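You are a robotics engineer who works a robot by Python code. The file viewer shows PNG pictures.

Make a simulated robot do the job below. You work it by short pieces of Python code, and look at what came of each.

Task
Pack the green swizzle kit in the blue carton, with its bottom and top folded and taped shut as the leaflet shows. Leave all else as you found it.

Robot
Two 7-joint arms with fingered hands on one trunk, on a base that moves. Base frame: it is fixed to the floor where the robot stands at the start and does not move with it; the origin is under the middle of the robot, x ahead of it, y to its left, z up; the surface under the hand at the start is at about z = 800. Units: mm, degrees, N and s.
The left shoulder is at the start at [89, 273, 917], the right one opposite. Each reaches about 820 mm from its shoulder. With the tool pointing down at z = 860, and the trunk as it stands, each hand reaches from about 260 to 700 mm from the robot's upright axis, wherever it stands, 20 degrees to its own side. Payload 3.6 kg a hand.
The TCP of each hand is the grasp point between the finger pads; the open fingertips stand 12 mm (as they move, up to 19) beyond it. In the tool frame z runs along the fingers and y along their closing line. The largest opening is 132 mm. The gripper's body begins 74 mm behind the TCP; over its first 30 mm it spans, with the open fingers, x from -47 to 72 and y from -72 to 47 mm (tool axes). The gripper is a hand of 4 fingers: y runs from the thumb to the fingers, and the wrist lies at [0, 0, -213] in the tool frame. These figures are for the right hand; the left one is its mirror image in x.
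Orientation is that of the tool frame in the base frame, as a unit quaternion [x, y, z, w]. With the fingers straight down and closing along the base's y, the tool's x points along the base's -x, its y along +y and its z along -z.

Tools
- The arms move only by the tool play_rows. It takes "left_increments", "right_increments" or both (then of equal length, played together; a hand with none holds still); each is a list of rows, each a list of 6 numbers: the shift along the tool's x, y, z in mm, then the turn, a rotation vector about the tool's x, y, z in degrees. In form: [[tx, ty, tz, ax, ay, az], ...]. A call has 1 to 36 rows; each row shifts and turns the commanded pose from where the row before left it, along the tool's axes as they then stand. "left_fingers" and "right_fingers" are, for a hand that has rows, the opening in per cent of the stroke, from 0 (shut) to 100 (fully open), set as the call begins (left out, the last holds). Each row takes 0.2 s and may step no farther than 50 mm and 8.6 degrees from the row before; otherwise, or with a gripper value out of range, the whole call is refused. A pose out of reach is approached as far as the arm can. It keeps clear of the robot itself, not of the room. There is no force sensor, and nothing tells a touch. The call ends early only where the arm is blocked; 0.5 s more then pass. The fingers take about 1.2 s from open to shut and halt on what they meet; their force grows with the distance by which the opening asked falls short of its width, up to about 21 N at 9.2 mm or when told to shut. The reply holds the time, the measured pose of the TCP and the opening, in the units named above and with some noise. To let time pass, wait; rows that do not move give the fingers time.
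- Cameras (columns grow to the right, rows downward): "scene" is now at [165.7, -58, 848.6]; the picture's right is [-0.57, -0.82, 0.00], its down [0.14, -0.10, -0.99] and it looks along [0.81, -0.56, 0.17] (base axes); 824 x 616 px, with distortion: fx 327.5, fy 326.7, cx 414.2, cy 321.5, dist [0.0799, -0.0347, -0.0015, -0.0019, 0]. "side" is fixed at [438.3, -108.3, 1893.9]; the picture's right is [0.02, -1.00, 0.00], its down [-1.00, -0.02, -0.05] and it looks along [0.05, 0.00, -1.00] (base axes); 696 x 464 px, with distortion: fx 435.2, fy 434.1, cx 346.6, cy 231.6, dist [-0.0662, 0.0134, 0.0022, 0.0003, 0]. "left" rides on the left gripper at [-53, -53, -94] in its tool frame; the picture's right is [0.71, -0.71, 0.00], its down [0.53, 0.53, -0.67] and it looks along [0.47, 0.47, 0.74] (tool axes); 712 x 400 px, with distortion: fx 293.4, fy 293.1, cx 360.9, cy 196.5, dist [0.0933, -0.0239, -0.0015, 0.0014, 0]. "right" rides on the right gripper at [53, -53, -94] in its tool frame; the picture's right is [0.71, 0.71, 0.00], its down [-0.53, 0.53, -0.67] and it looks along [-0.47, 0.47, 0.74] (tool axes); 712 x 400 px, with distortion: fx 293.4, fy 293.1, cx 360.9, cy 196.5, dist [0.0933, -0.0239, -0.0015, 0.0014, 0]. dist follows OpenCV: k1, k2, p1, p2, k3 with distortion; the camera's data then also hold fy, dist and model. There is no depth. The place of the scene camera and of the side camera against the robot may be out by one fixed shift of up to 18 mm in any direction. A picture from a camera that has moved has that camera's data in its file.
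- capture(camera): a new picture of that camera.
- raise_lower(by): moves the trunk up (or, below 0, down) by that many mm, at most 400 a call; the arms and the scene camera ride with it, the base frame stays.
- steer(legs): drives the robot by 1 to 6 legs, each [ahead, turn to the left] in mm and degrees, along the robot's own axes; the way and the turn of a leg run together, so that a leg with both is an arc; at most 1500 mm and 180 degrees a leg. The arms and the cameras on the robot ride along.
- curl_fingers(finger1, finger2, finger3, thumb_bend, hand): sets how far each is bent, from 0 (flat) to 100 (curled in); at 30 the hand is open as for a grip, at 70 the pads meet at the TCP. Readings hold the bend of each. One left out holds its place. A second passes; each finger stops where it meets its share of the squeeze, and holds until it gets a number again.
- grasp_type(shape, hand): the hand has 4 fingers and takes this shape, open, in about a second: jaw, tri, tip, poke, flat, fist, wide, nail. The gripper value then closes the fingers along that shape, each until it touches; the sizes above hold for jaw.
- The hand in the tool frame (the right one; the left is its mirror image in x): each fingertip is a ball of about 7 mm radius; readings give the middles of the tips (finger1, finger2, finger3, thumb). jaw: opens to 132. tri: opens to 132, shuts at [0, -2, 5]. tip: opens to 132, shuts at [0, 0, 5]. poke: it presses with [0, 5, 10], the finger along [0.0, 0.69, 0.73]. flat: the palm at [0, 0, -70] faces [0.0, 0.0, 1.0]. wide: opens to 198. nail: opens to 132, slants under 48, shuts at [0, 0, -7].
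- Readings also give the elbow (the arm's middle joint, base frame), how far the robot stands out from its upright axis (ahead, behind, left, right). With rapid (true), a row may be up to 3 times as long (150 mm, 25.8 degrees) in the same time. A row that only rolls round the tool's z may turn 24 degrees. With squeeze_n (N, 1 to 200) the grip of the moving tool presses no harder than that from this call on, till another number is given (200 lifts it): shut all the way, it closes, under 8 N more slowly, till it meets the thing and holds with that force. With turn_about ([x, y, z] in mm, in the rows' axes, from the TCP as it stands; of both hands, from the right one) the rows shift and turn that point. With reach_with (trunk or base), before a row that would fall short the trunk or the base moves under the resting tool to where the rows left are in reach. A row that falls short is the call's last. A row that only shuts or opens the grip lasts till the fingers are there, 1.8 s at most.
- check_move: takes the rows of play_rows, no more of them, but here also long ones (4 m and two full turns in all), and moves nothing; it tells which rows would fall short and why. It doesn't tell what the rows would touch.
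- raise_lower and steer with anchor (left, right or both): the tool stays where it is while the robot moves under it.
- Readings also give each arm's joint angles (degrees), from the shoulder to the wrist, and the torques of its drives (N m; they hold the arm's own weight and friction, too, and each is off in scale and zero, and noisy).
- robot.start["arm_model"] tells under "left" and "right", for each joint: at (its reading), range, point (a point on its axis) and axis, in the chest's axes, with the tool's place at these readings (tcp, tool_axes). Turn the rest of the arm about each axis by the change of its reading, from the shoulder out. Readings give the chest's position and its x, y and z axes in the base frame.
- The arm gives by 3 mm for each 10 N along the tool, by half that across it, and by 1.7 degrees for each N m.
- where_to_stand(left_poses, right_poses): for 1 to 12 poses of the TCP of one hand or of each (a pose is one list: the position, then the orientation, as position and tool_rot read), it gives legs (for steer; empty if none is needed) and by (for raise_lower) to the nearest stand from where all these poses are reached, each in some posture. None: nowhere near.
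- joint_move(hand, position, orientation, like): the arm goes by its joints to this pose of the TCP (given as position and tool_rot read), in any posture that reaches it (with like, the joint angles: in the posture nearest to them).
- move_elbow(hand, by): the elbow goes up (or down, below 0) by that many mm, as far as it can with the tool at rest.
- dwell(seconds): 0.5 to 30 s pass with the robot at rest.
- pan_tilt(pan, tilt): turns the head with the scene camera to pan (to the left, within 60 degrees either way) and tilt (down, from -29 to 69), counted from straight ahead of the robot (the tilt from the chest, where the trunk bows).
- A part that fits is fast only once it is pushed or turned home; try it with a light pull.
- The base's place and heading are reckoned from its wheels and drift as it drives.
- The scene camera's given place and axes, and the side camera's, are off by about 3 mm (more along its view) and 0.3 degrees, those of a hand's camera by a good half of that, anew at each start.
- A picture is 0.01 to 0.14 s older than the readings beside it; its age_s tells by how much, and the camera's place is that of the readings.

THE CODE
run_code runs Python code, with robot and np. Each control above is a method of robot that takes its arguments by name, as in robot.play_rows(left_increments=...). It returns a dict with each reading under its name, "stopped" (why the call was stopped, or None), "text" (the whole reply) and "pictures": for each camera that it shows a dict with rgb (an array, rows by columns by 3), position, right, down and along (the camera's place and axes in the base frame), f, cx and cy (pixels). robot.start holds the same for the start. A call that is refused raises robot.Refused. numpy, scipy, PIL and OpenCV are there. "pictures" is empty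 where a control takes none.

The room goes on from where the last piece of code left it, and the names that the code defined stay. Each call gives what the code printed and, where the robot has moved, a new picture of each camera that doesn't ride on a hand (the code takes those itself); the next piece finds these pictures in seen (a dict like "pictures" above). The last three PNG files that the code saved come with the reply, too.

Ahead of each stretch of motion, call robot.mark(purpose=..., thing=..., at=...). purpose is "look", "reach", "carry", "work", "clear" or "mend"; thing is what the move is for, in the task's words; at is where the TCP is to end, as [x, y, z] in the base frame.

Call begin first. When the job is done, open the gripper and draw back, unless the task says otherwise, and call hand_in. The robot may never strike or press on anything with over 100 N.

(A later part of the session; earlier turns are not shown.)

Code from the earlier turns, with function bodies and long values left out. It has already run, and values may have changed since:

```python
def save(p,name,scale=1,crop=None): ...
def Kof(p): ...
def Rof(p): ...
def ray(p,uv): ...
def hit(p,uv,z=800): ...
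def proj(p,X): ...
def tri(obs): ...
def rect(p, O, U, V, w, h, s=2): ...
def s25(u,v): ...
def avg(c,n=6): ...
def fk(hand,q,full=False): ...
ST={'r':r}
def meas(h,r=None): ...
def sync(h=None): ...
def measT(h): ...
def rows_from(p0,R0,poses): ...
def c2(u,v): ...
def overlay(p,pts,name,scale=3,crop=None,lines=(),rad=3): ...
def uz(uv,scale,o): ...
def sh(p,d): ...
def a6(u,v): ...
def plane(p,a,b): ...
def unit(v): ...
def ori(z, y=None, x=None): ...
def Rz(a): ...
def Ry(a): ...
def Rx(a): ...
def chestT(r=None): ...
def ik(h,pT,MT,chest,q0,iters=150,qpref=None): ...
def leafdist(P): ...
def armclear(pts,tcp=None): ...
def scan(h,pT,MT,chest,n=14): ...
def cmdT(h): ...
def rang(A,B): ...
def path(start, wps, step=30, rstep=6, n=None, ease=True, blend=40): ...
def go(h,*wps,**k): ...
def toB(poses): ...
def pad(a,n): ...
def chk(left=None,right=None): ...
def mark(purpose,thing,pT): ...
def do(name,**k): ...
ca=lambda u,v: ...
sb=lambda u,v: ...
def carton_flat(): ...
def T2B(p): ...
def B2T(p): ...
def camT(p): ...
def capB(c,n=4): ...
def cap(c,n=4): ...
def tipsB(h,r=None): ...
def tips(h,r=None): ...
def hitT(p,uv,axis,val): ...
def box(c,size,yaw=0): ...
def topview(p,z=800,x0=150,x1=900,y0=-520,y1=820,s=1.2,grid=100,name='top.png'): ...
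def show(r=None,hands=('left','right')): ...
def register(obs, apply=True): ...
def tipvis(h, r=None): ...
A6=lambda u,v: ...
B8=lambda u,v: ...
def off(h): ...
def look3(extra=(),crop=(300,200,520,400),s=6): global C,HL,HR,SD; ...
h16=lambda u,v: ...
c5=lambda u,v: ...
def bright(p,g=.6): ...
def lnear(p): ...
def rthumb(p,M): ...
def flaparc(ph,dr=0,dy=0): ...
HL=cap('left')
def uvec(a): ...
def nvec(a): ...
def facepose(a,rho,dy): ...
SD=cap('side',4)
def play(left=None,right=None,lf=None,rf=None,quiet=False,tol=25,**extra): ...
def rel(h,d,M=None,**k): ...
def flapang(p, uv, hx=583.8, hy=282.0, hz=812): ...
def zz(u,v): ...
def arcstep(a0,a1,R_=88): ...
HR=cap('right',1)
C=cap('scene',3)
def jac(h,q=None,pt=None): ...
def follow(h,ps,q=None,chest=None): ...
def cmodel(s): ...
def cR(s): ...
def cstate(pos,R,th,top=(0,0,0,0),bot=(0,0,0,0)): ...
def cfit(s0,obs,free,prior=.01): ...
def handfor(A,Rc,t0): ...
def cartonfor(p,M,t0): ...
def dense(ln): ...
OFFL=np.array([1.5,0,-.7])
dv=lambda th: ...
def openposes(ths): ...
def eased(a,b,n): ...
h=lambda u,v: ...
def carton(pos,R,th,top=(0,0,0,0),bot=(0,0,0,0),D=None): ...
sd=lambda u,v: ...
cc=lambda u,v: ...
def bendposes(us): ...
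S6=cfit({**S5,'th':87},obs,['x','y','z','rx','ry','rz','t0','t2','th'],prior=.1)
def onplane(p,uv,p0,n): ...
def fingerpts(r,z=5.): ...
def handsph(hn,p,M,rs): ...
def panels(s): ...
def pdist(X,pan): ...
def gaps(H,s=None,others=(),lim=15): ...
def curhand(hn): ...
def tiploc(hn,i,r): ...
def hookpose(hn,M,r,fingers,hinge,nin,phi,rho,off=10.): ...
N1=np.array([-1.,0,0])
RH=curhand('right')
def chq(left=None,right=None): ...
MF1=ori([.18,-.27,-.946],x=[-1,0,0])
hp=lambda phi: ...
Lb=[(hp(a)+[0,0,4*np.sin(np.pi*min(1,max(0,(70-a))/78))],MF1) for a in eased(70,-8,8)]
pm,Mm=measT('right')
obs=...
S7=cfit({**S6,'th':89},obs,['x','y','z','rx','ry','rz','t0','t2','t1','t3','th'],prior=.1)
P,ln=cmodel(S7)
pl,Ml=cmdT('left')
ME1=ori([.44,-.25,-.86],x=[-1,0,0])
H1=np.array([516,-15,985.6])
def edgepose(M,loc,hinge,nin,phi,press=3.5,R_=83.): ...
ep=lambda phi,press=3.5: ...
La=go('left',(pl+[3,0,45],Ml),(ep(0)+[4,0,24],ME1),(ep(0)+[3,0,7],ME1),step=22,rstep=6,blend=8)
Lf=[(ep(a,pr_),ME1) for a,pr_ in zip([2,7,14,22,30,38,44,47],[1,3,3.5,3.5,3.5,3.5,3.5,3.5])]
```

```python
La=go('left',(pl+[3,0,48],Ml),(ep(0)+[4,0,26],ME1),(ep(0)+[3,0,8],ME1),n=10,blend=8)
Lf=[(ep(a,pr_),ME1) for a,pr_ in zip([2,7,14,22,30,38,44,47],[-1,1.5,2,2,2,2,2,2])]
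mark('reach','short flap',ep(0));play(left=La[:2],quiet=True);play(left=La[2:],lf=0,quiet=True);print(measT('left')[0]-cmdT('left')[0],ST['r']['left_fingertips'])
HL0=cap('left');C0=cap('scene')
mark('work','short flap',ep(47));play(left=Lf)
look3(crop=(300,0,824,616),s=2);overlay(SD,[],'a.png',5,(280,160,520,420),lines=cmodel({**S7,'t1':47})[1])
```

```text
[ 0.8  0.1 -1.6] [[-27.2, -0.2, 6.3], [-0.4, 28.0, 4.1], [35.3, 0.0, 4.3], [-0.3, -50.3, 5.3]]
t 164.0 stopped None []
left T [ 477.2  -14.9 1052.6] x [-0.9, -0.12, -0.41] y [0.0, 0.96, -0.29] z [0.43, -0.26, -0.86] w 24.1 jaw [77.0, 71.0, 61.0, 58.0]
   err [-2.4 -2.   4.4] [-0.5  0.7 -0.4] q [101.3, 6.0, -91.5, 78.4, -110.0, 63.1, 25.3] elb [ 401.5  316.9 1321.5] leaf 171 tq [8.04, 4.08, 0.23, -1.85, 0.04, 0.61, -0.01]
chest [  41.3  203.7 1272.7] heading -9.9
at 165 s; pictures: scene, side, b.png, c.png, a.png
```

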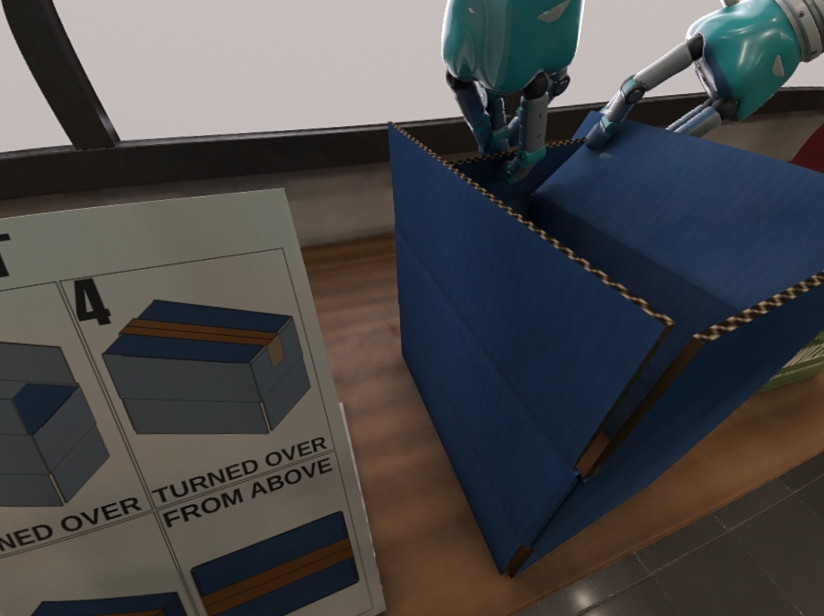

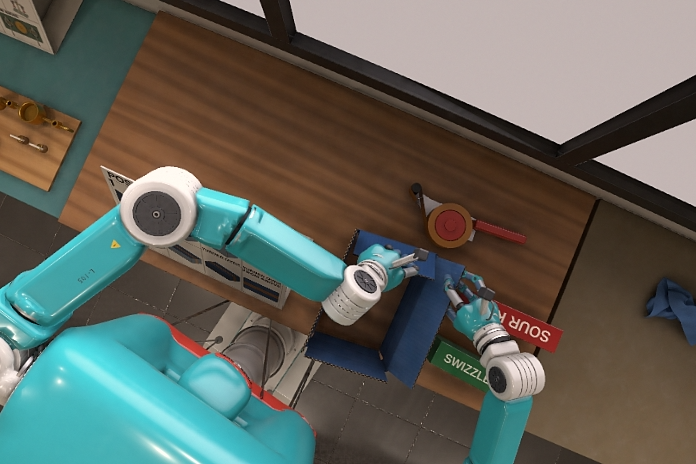

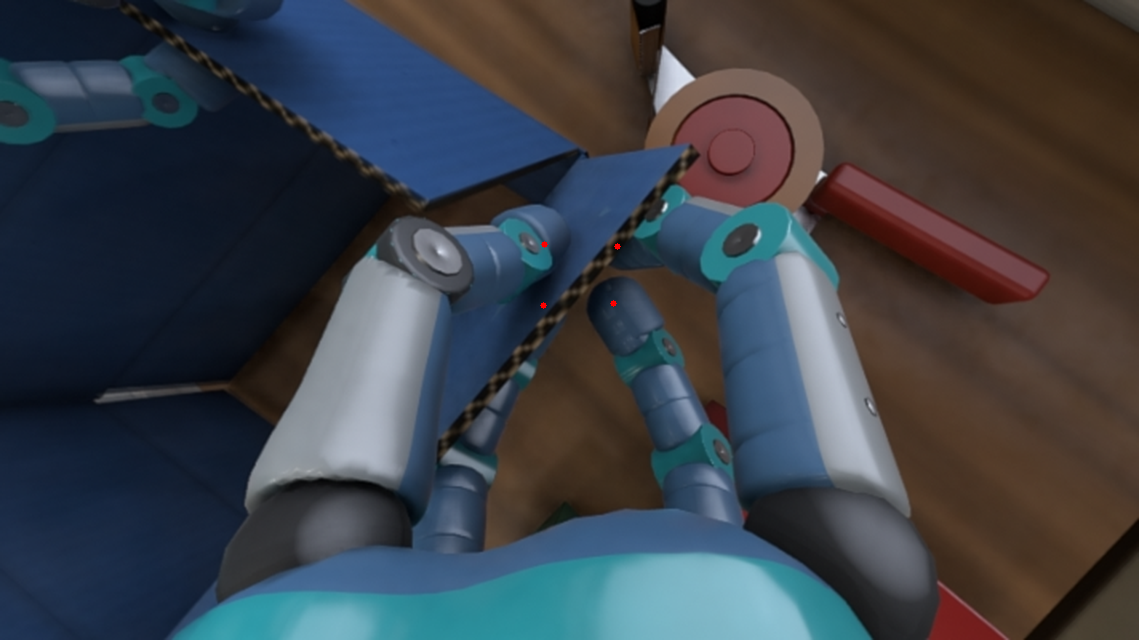

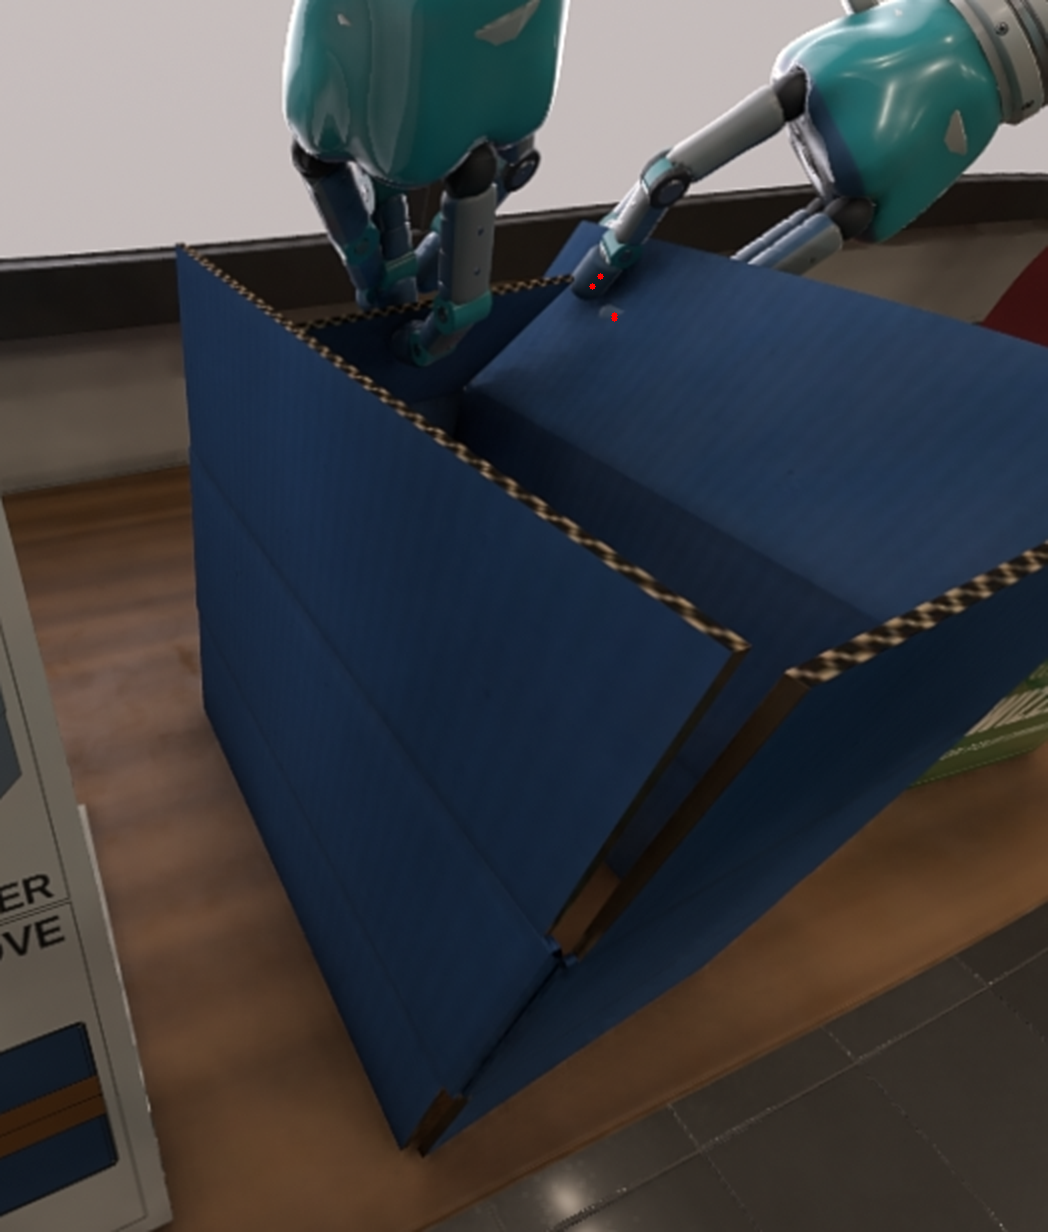

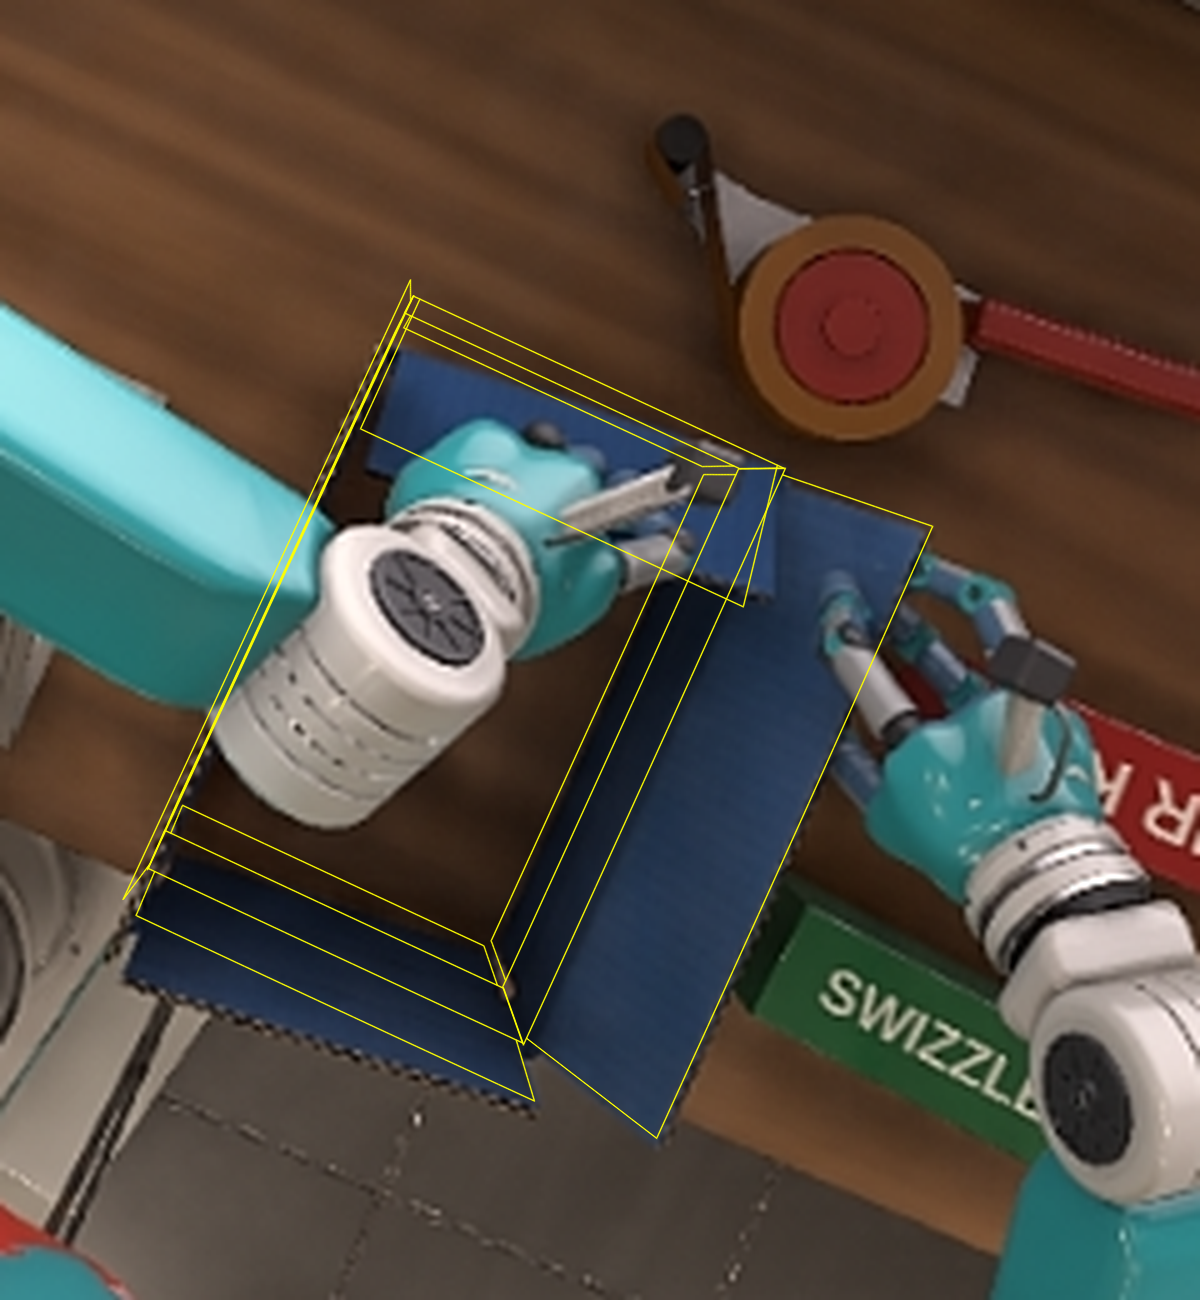

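```python
print(ST['r']['left_fingertips']);print(tips('left'))
obs=[(C,'Dt',cc(555,948)),(C,'Db',cc(447,1093)),(C,'b2b',cc(404,1147)),(C,'b3a',cc(422,1154)),(C,'b2a',cc(204,707)),(C,'t2b',cc(744,647)),(C,'t3a',cc(797,677)),(C,'t2a',cc(180,246)),
(SD,'t1a',sd(772,601)),(SD,'t1b',sd(366,469)),(SD,'t2a',sd(379,346)),(SD,'t0b',sd(930,532)),(SD,'t0a',sd(658,1138)),(SD,'t3b',sd(534,1110)),(SD,'t3a',sd(123,981)),(HR,'t1a',h(424,203)),(HR,'b2b',h(232,381)),(HR,'Bt',h(586,153)),(HR,'Db',h(98,399))]
S8=cfit({**S7,'th':97,'t1':48},obs,['x','y','z','rx','ry','rz','t0','t2','t1','th'],prior=.1)
P,ln=cmodel(S8)
for k in ['At','Bt','Ct','Dt','t1a','t1b']: print(k,P[k])
o,a,b=panels(S8)['t1'];n_=unit(np.cross(a,b))
for t_ in tips('left'): print('rho',round((t_-o)@unit(b),1),'n',round((t_-o)@n_,1),'along',round((t_-o)@unit(a),1))
overlay(HL,tips('left'),'a.png',1.8,lines=ln);overlay(HL0,[],'b.png',1.6);save(C0,'c.png',3,(380,0,700,250))
```

```text
[[12.3, 0.2, -0.3], [0.2, -1.6, 7.3], [22.8, -0.3, 2.7], [0.5, -18.1, -1.0]]
[[ 465.9  -16.1 1047.7]
 [ 480.1  -18.3 1046.7]
 [ 457.7  -18.6 1041. ]
 [ 476.2  -32.  1058.5]]
{'x': 252.7, 'y': -97.6, 'z': 989.2, 'rx': -0.0, 'ry': 0.2, 'rz': 0.8, 't0': -33.3, 't2': -3.0, 't1': 35.3, 'th': 96.6}
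res [('Dt', [5.1, -0.6]), ('Db', [5.0, 0.1]), ('b2b', [0.1, 1.9]), ('b3a', [-2.7, -0.6]), ('b2a', [1.1, -0.3]), ('t2b', [-0.3, -0.2]), ('t3a', [-0.2, 1.0]), ('t2a', [0.7, -1.3]), ('t1a', [0.1, -2.9]), ('t1b', [-0.3, -2.0]), ('t2a', [0.7, -2.0]), ('t0b', [-0.4, -1.2]), ('t0a', [0.6, 0.9]), ('t3b', [0.9, -0.4]), ('t3a', [-0.8, -0.9]), ('t1a', [0.2, 0.4]), ('b2b', [-4.3, 0.4]), ('Bt', [-3.4, -0.4]), ('Db', [0.5, -1.9])]
axes [[1.0, -0.002, -0.005], [0.002, 1.0, 0.006], [0.005, -0.006, 1.0]]
At [252.7 -97.6 989.2]
Bt [513.1 -98.1 987.9]
Ct [493.9  70.6 988.9]
Dt [233.5  71.1 990.2]
t1a [ 465.2 -100.9 1053. ]
t1b [ 446.7   61.8 1054. ]
rho 72.6 n 5.1 along 84.2
rho 63.8 n 15.8 along 80.4
rho 71.9 n -5.7 along 82.6
rho 76.6 n 18.2 along 67.3
at 165 s; pictures: a.png, b.png, c.png
```

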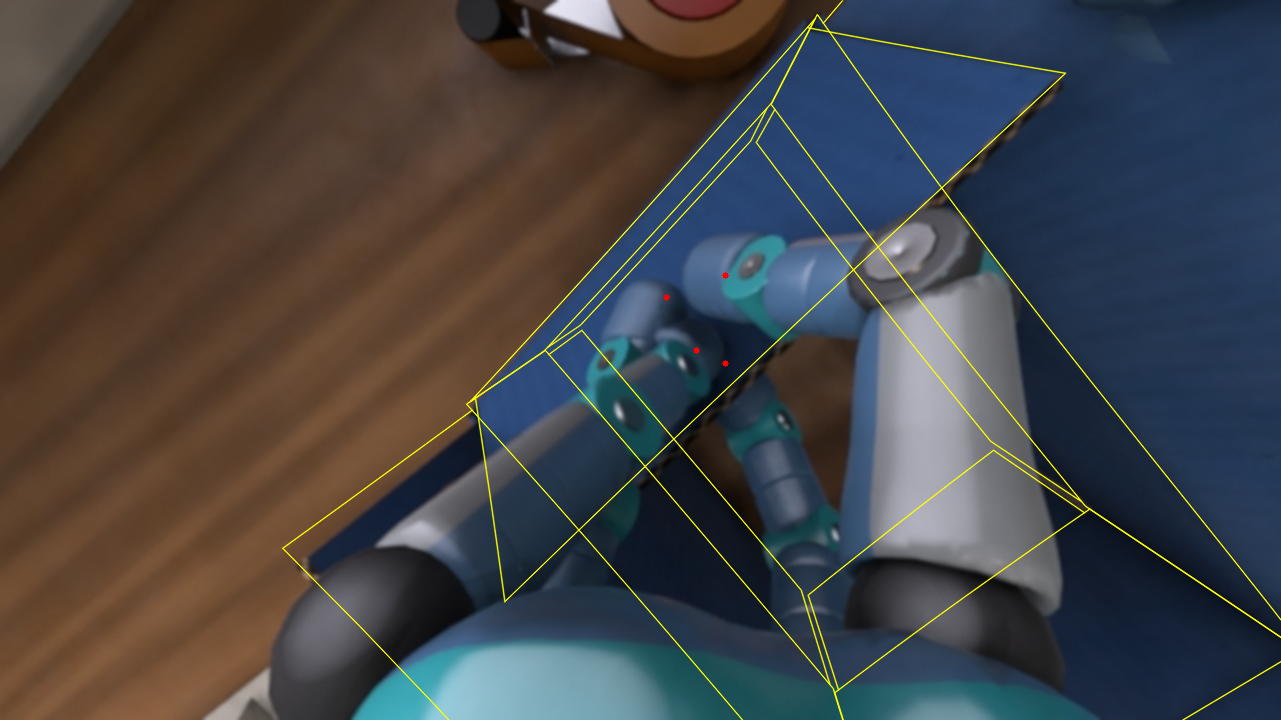

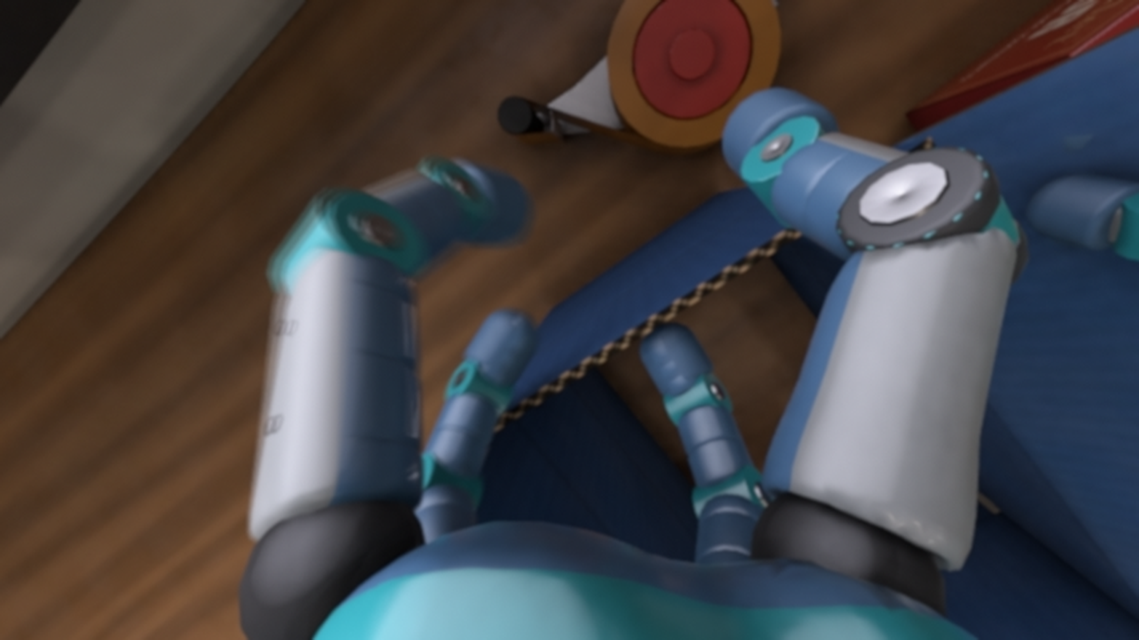

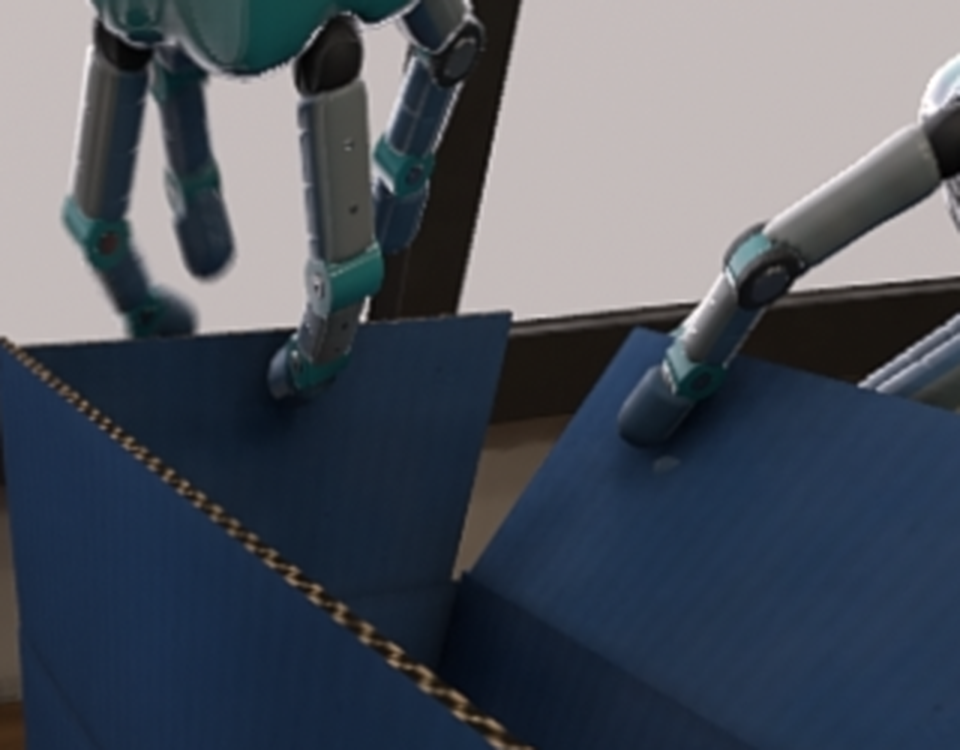

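```python
pmL,MmL=measT('left');pc,Mc=cmdT('left');Q=(tips('left')[0]+tips('left')[2])/2;print(Q)
qloc=MmL.T@(Q-pmL)
Lf=[]
for u in eased(0,1,7):
    phi=np.radians(36.5+(63-36.5)*u);hx=504.2+(514-504.2)*u
    Qt=np.array([hx-72*np.sin(phi),Q[1]+3*u,985.8+72*np.cos(phi)]);M=Ry(-12*u)@Mc
    Lf.append((Qt-M@qloc-OFFL+(pc-pmL+OFFL)*(1-u)+[0,0,-1*u],M))
print(Lf[0][0],pc,Lf[-1][0],Lf[-1][1][:,2])
t=chq(left=Lf);print(t)
if 'every row' in t:
    mark('work','short flap',Lf[-1][0]);play(left=Lf)
    print(ST['r']['left_fingertips']);print(tips('left'))
    look3(crop=(300,0,824,616),s=2);overlay(SD,[],'c.png',5,(280,160,520,420),lines=cmodel({**S8,'t1':63,'th':90})[1])
```

```text
[ 461.8  -17.3 1044.3]
[ 477.2  -12.7 1046.7] [ 479.6  -12.9 1048.2] [ 461.5  -11.8 1029.6] [ 0.6 -0.3 -0.8]
every row is in reach
t 169.3 stopped None []
left T [ 460.8  -12.1 1029.6] x [-0.79, -0.12, -0.6] y [0.06, 0.96, -0.27] z [0.6, -0.25, -0.75] w 24.2 jaw [78.0, 73.0, 60.0, 58.0]
   err [-0.7 -0.3 -0. ] [-0.   0.3 -0.4] q [101.5, 1.3, -98.0, 84.4, -125.8, 67.9, 40.5] elb [ 388.4  297.7 1318.6] leaf 153 tq [11.24, 5.21, 3.43, -1.35, 0.06, 0.39, 0.05]
chest [  42.5  202.6 1275.6] heading -9.9
[[16.5, -0.5, -0.6], [-0.2, -3.4, 4.8], [25.3, 0.8, 3.9], [0.5, -18.1, -1.0]]
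[[ 447.3  -14.4 1020.3]
 [ 463.6  -16.6 1027. ]
 [ 443.1  -15.3 1011.3]
 [ 458.6  -29.3 1035. ]]
at 171 s; pictures: scene, side, a.png, b.png, c.png
```

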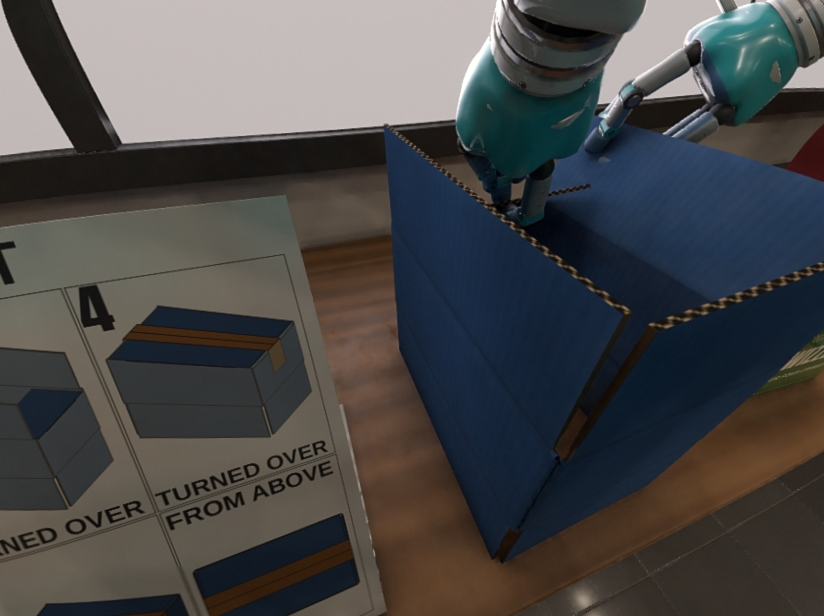

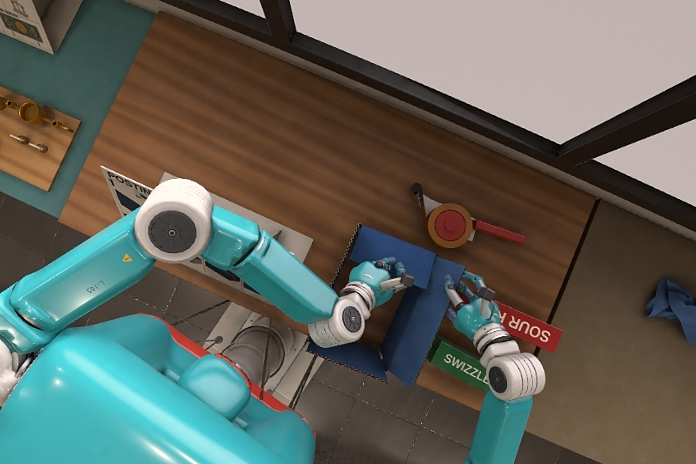

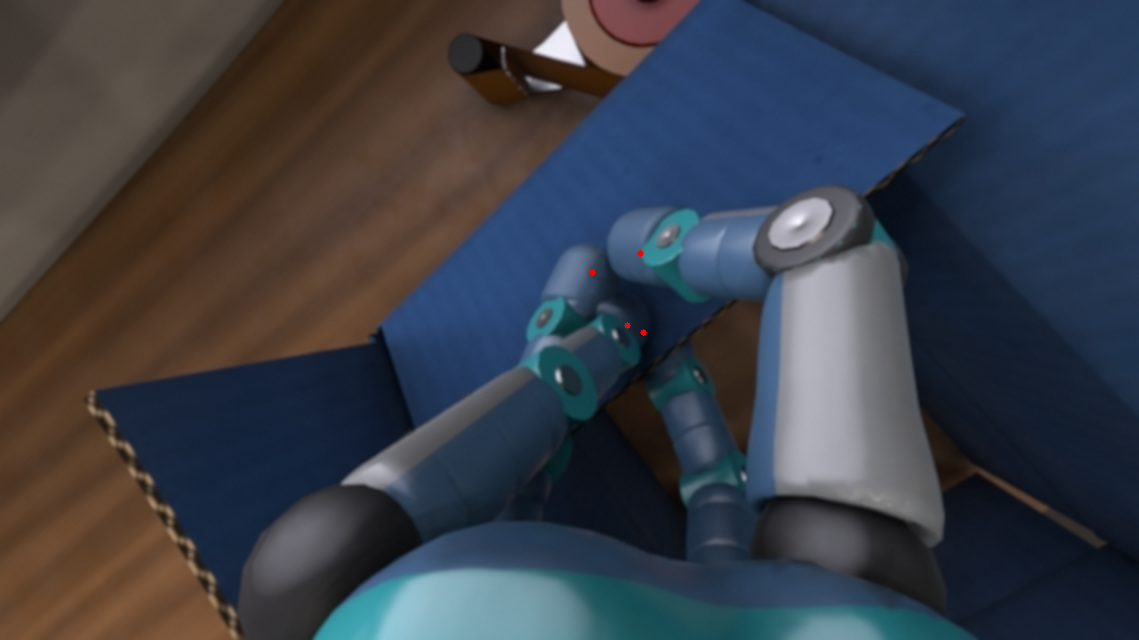

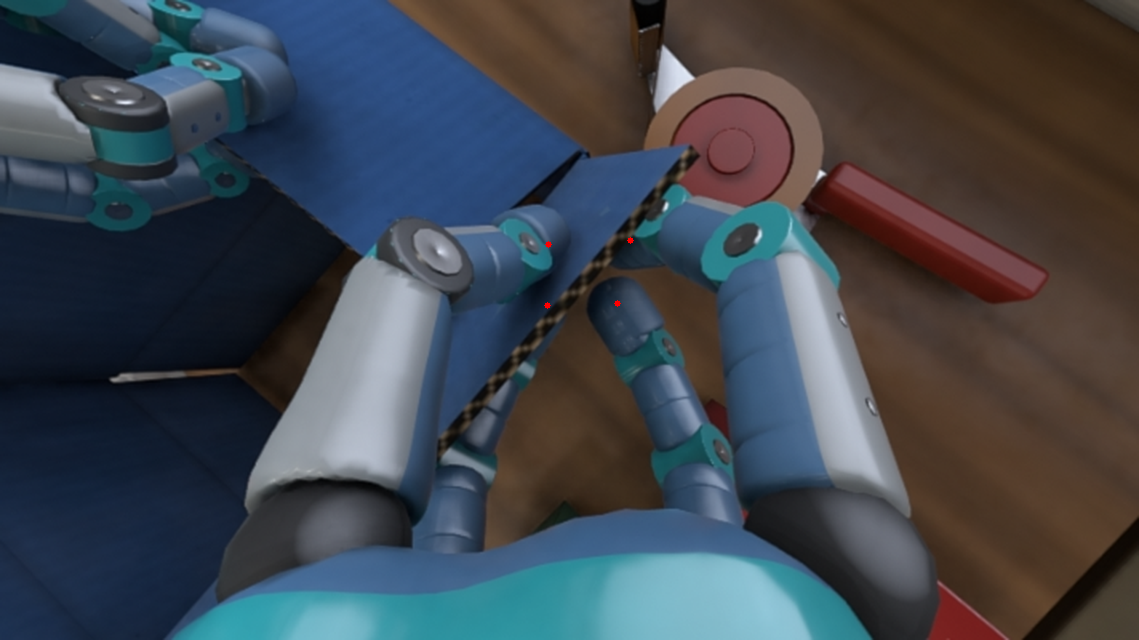

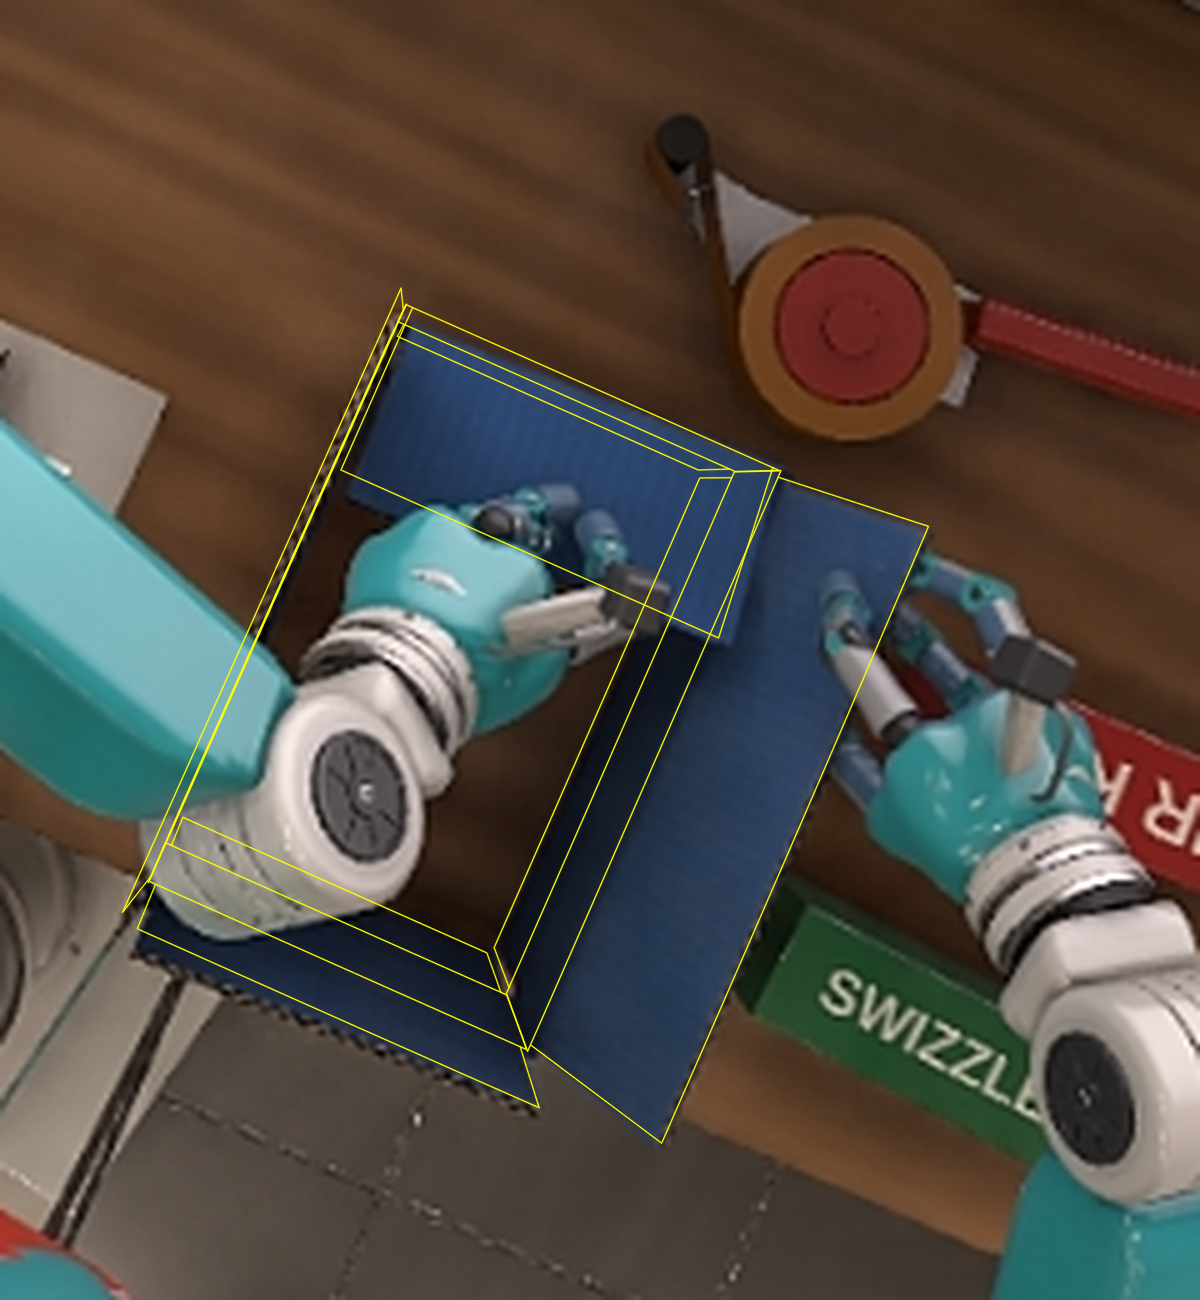

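```python
pc,Mc=cmdT('left');pmL,MmL=measT('left');t1loc=MmL.T@(tips('left')[0]-pmL)
def arcpt(hinge,nin,phi,rho,n):
    a=np.radians(phi);Z=np.array([0,0,1.]);return np.array(hinge,float)+rho*(Z*np.cos(a)+nin*np.sin(a))+n*(Z*np.sin(a)-nin*np.cos(a))
H1=np.array([514,-14.4,985.8])
p72=arcpt(H1,N1,73,71,5)-Mc@t1loc-OFFL*.3
mark('work','short flap',p72);play(left=go('left',(p72,Mc),n=3),quiet=True)
r=do('curl_fingers',finger3=35,hand='left');show(hands=['left']);print(r['left_fingertips'],tips('left'))
look3(crop=(300,0,824,616),s=2);overlay(SD,[],'c.png',5,(280,160,520,420),lines=cmodel({**S8,'t1':73,'th':90})[1])
```

```text
t 173.1 stopped None []
left T [ 461.9  -10.7 1021. ] x [-0.79, -0.12, -0.6] y [0.06, 0.96, -0.27] z [0.61, -0.25, -0.75] w 10.9 fingers [80.0, 71.0, 38.0, 58.0]
   err [1.4 1.3 0.1] [-0.   0.1 -0.2] q [100.6, 0.6, -98.8, 83.6, -126.7, 67.7, 41.1] elb [ 391.3  293.7 1308.7] leaf 150 tq [10.44, 4.22, 3.64, -0.99, 0.05, 0.11, 0.06]
chest [  42.7  202.6 1275.4] heading -9.9
[[18.2, 0.4, -3.0], [0.1, -1.1, 7.2], [60.0, -0.5, 5.9], [0.5, -18.1, -1.0]] [[ 445.7  -11.8 1012.2]
 [ 466.2  -13.6 1015.8]
 [ 418.   -19.9  980.7]
 [ 459.8  -27.9 1026.4]]
at 173 s; pictures: scene, side, a.png, b.png, c.png
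```

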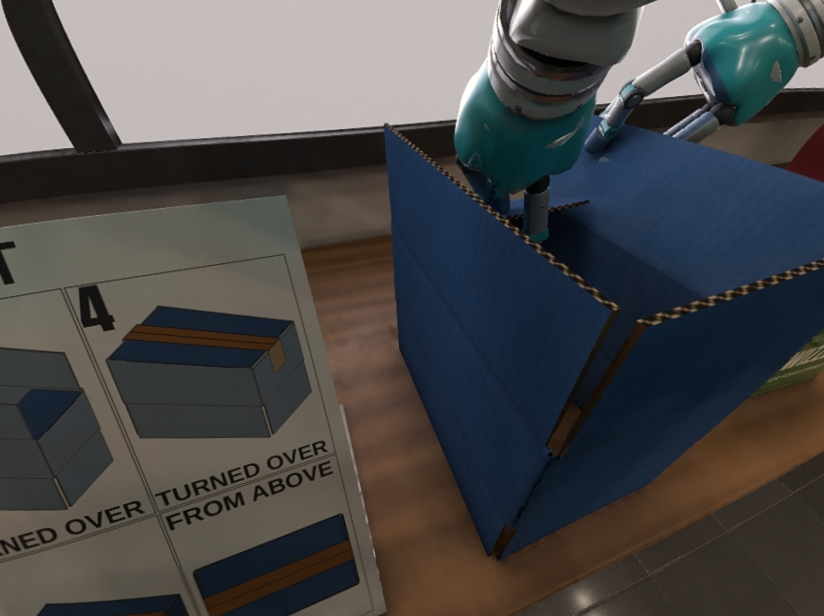

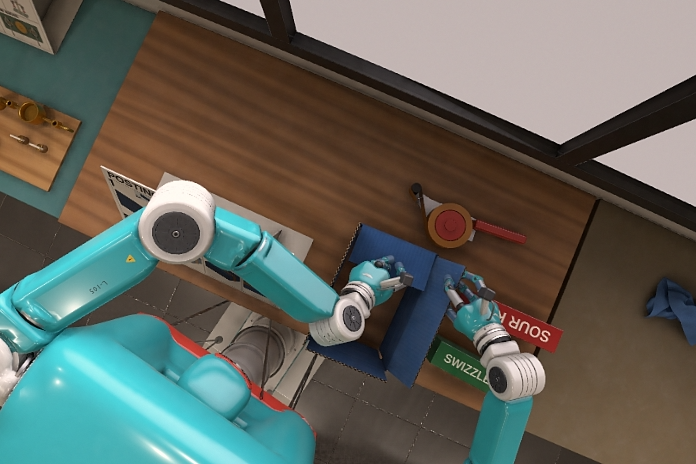

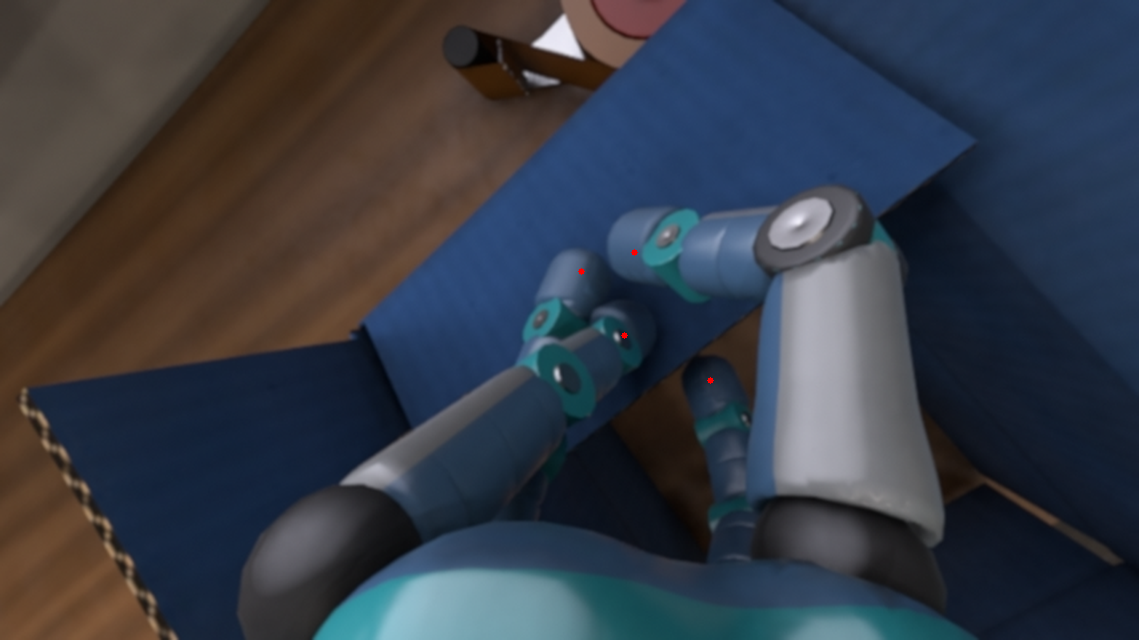

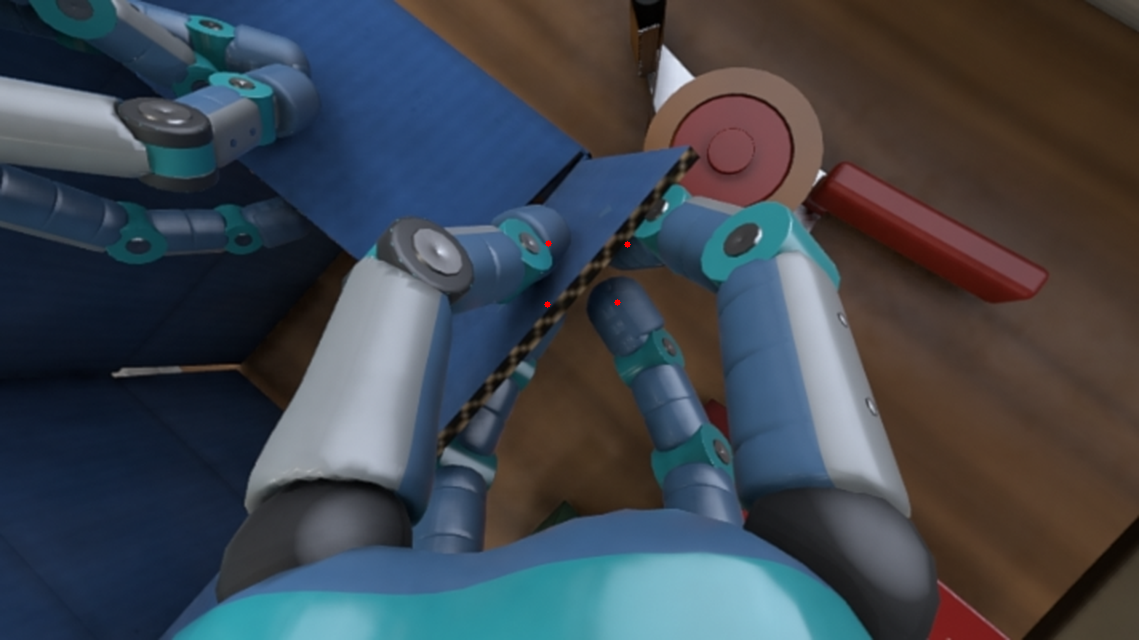

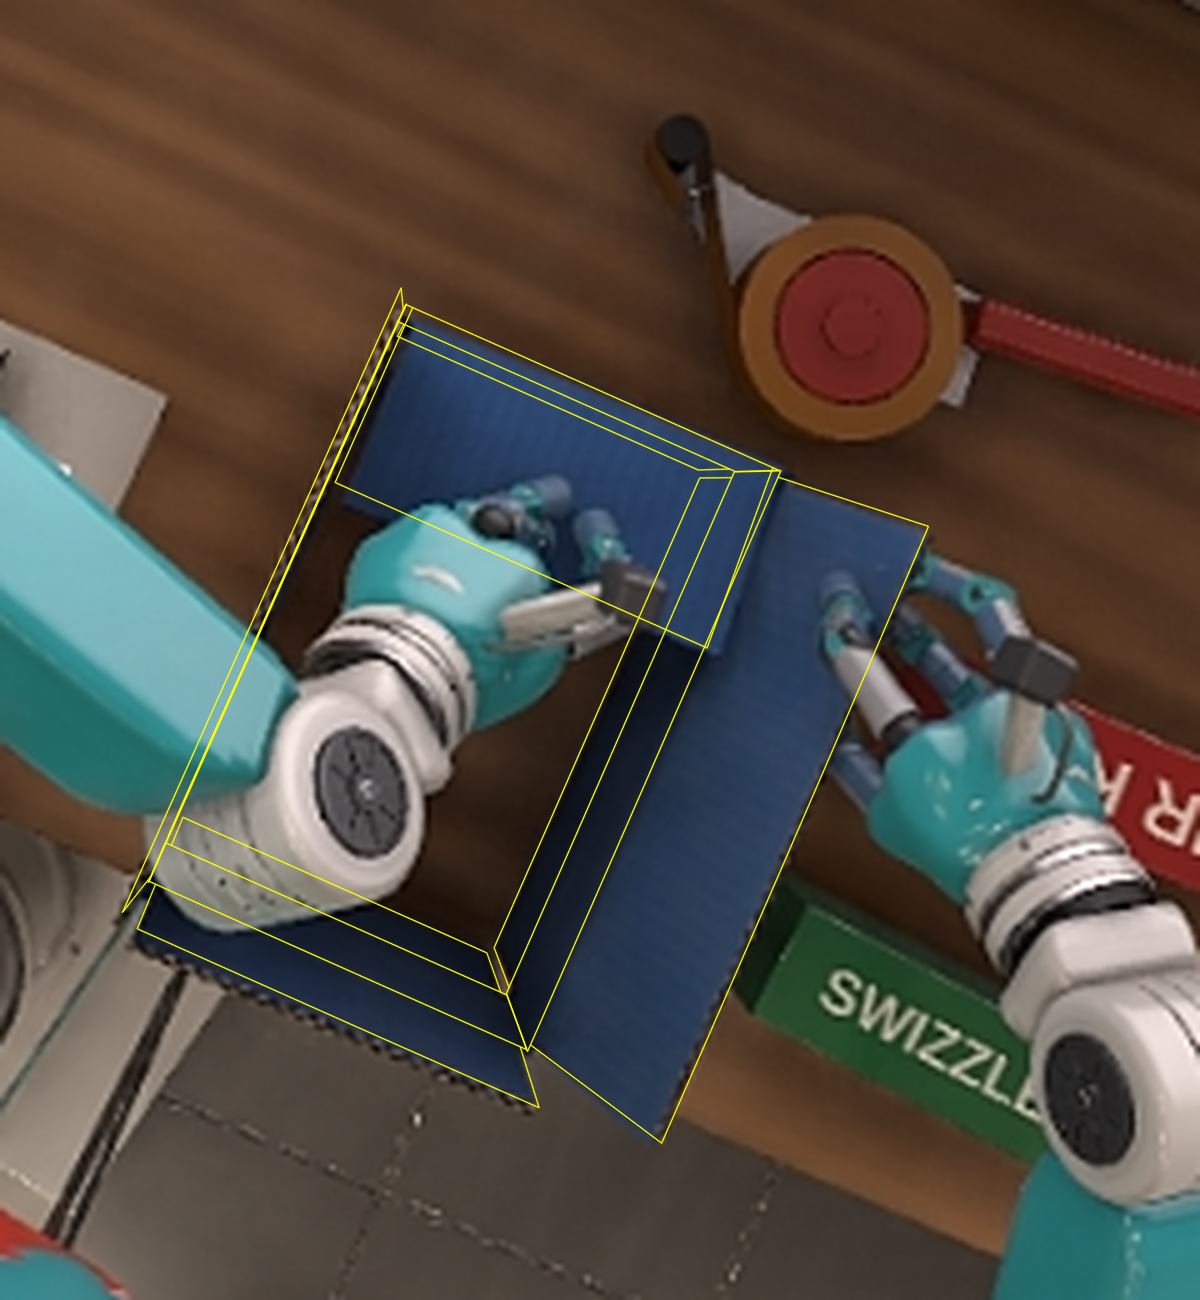

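```python
pc,Mc=cmdT('left');pmL,MmL=measT('left');tp=tips('left');t1loc=MmL.T@(tp[0]-pmL);t2loc=MmL.T@(tp[1]-pmL);oo=pmL-pc
def foldpose(phi,M=Mc):
    hx=510.7+3.6*np.clip((phi-74)/10,0,1);Hh=[hx,tp[0][1]-1,985.8]
    if phi<=96: return arcpt(Hh,N1,phi,69.8-.1*(phi-74),7.5)-M@t1loc-oo
    q=arcpt(Hh,N1,96,67.6,7.5)-Mc@t1loc+Mc@t2loc-Hh;r0=q@(arcpt([0,0,0],N1,96,1,0));n0=q@(arcpt([0,0,0],N1,96,0,1))
    Hh[1]+=q[1];return arcpt(Hh,N1,phi,r0-.05*(phi-96),n0)-M@t2loc-oo
Lf=[(foldpose(a),Mc) for a in eased(74,105,7)]
print([p.round(1).tolist() for p,M in Lf],foldpose(135))
t=chq(left=Lf);print(t)
if 'every row' in t:
    mark('work','short flap',Lf[-1][0]);play(left=Lf)
    print(ST['r']['left_fingertips']);print(tips('left'))
    look3(crop=(300,0,824,616),s=2);overlay(SD,[],'c.png',5,(280,160,520,420),lines=cmodel({**S8,'t1':105,'th':90})[1])
```

```text
[[460.5, -13.0, 1018.0], [461.0, -13.0, 1012.4], [461.1, -13.0, 1005.9], [460.9, -13.0, 999.3], [461.1, -13.0, 993.4], [461.3, -13.0, 989.5], [461.5, -13.0, 987.5]] [470.6 -13.  965.4]
every row is in reach
t 174.9 stopped None []
left T [461.4 -11.8 988.2] x [-0.79, -0.12, -0.6] y [0.06, 0.96, -0.27] z [0.61, -0.25, -0.75] w 11.5 fingers [81.0, 72.0, 36.0, 58.0]
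   err [-0.1  1.1  0.7] [ 0.1 -0.  -0.2] q [95.2, -1.9, -100.6, 80.0, -131.5, 67.0, 41.5] elb [ 387.5  294.3 1283.1] leaf 139 tq [10.13, 3.27, 3.51, -0.69, -0.05, -0.18, 0.1]
chest [  42.1  202.8 1281. ] heading -9.9
[[19.2, -0.1, -3.9], [-0.4, -1.9, 5.8], [63.6, -0.1, 5.6], [0.5, -18.1, -1.0]]
[[443.9 -13.2 979.6]
 [465.2 -15.1 984.6]
 [414.6 -20.9 945.8]
 [459.3 -29.  993.6]]
at 175 s; pictures: scene, side, a.png, b.png, c.png
```

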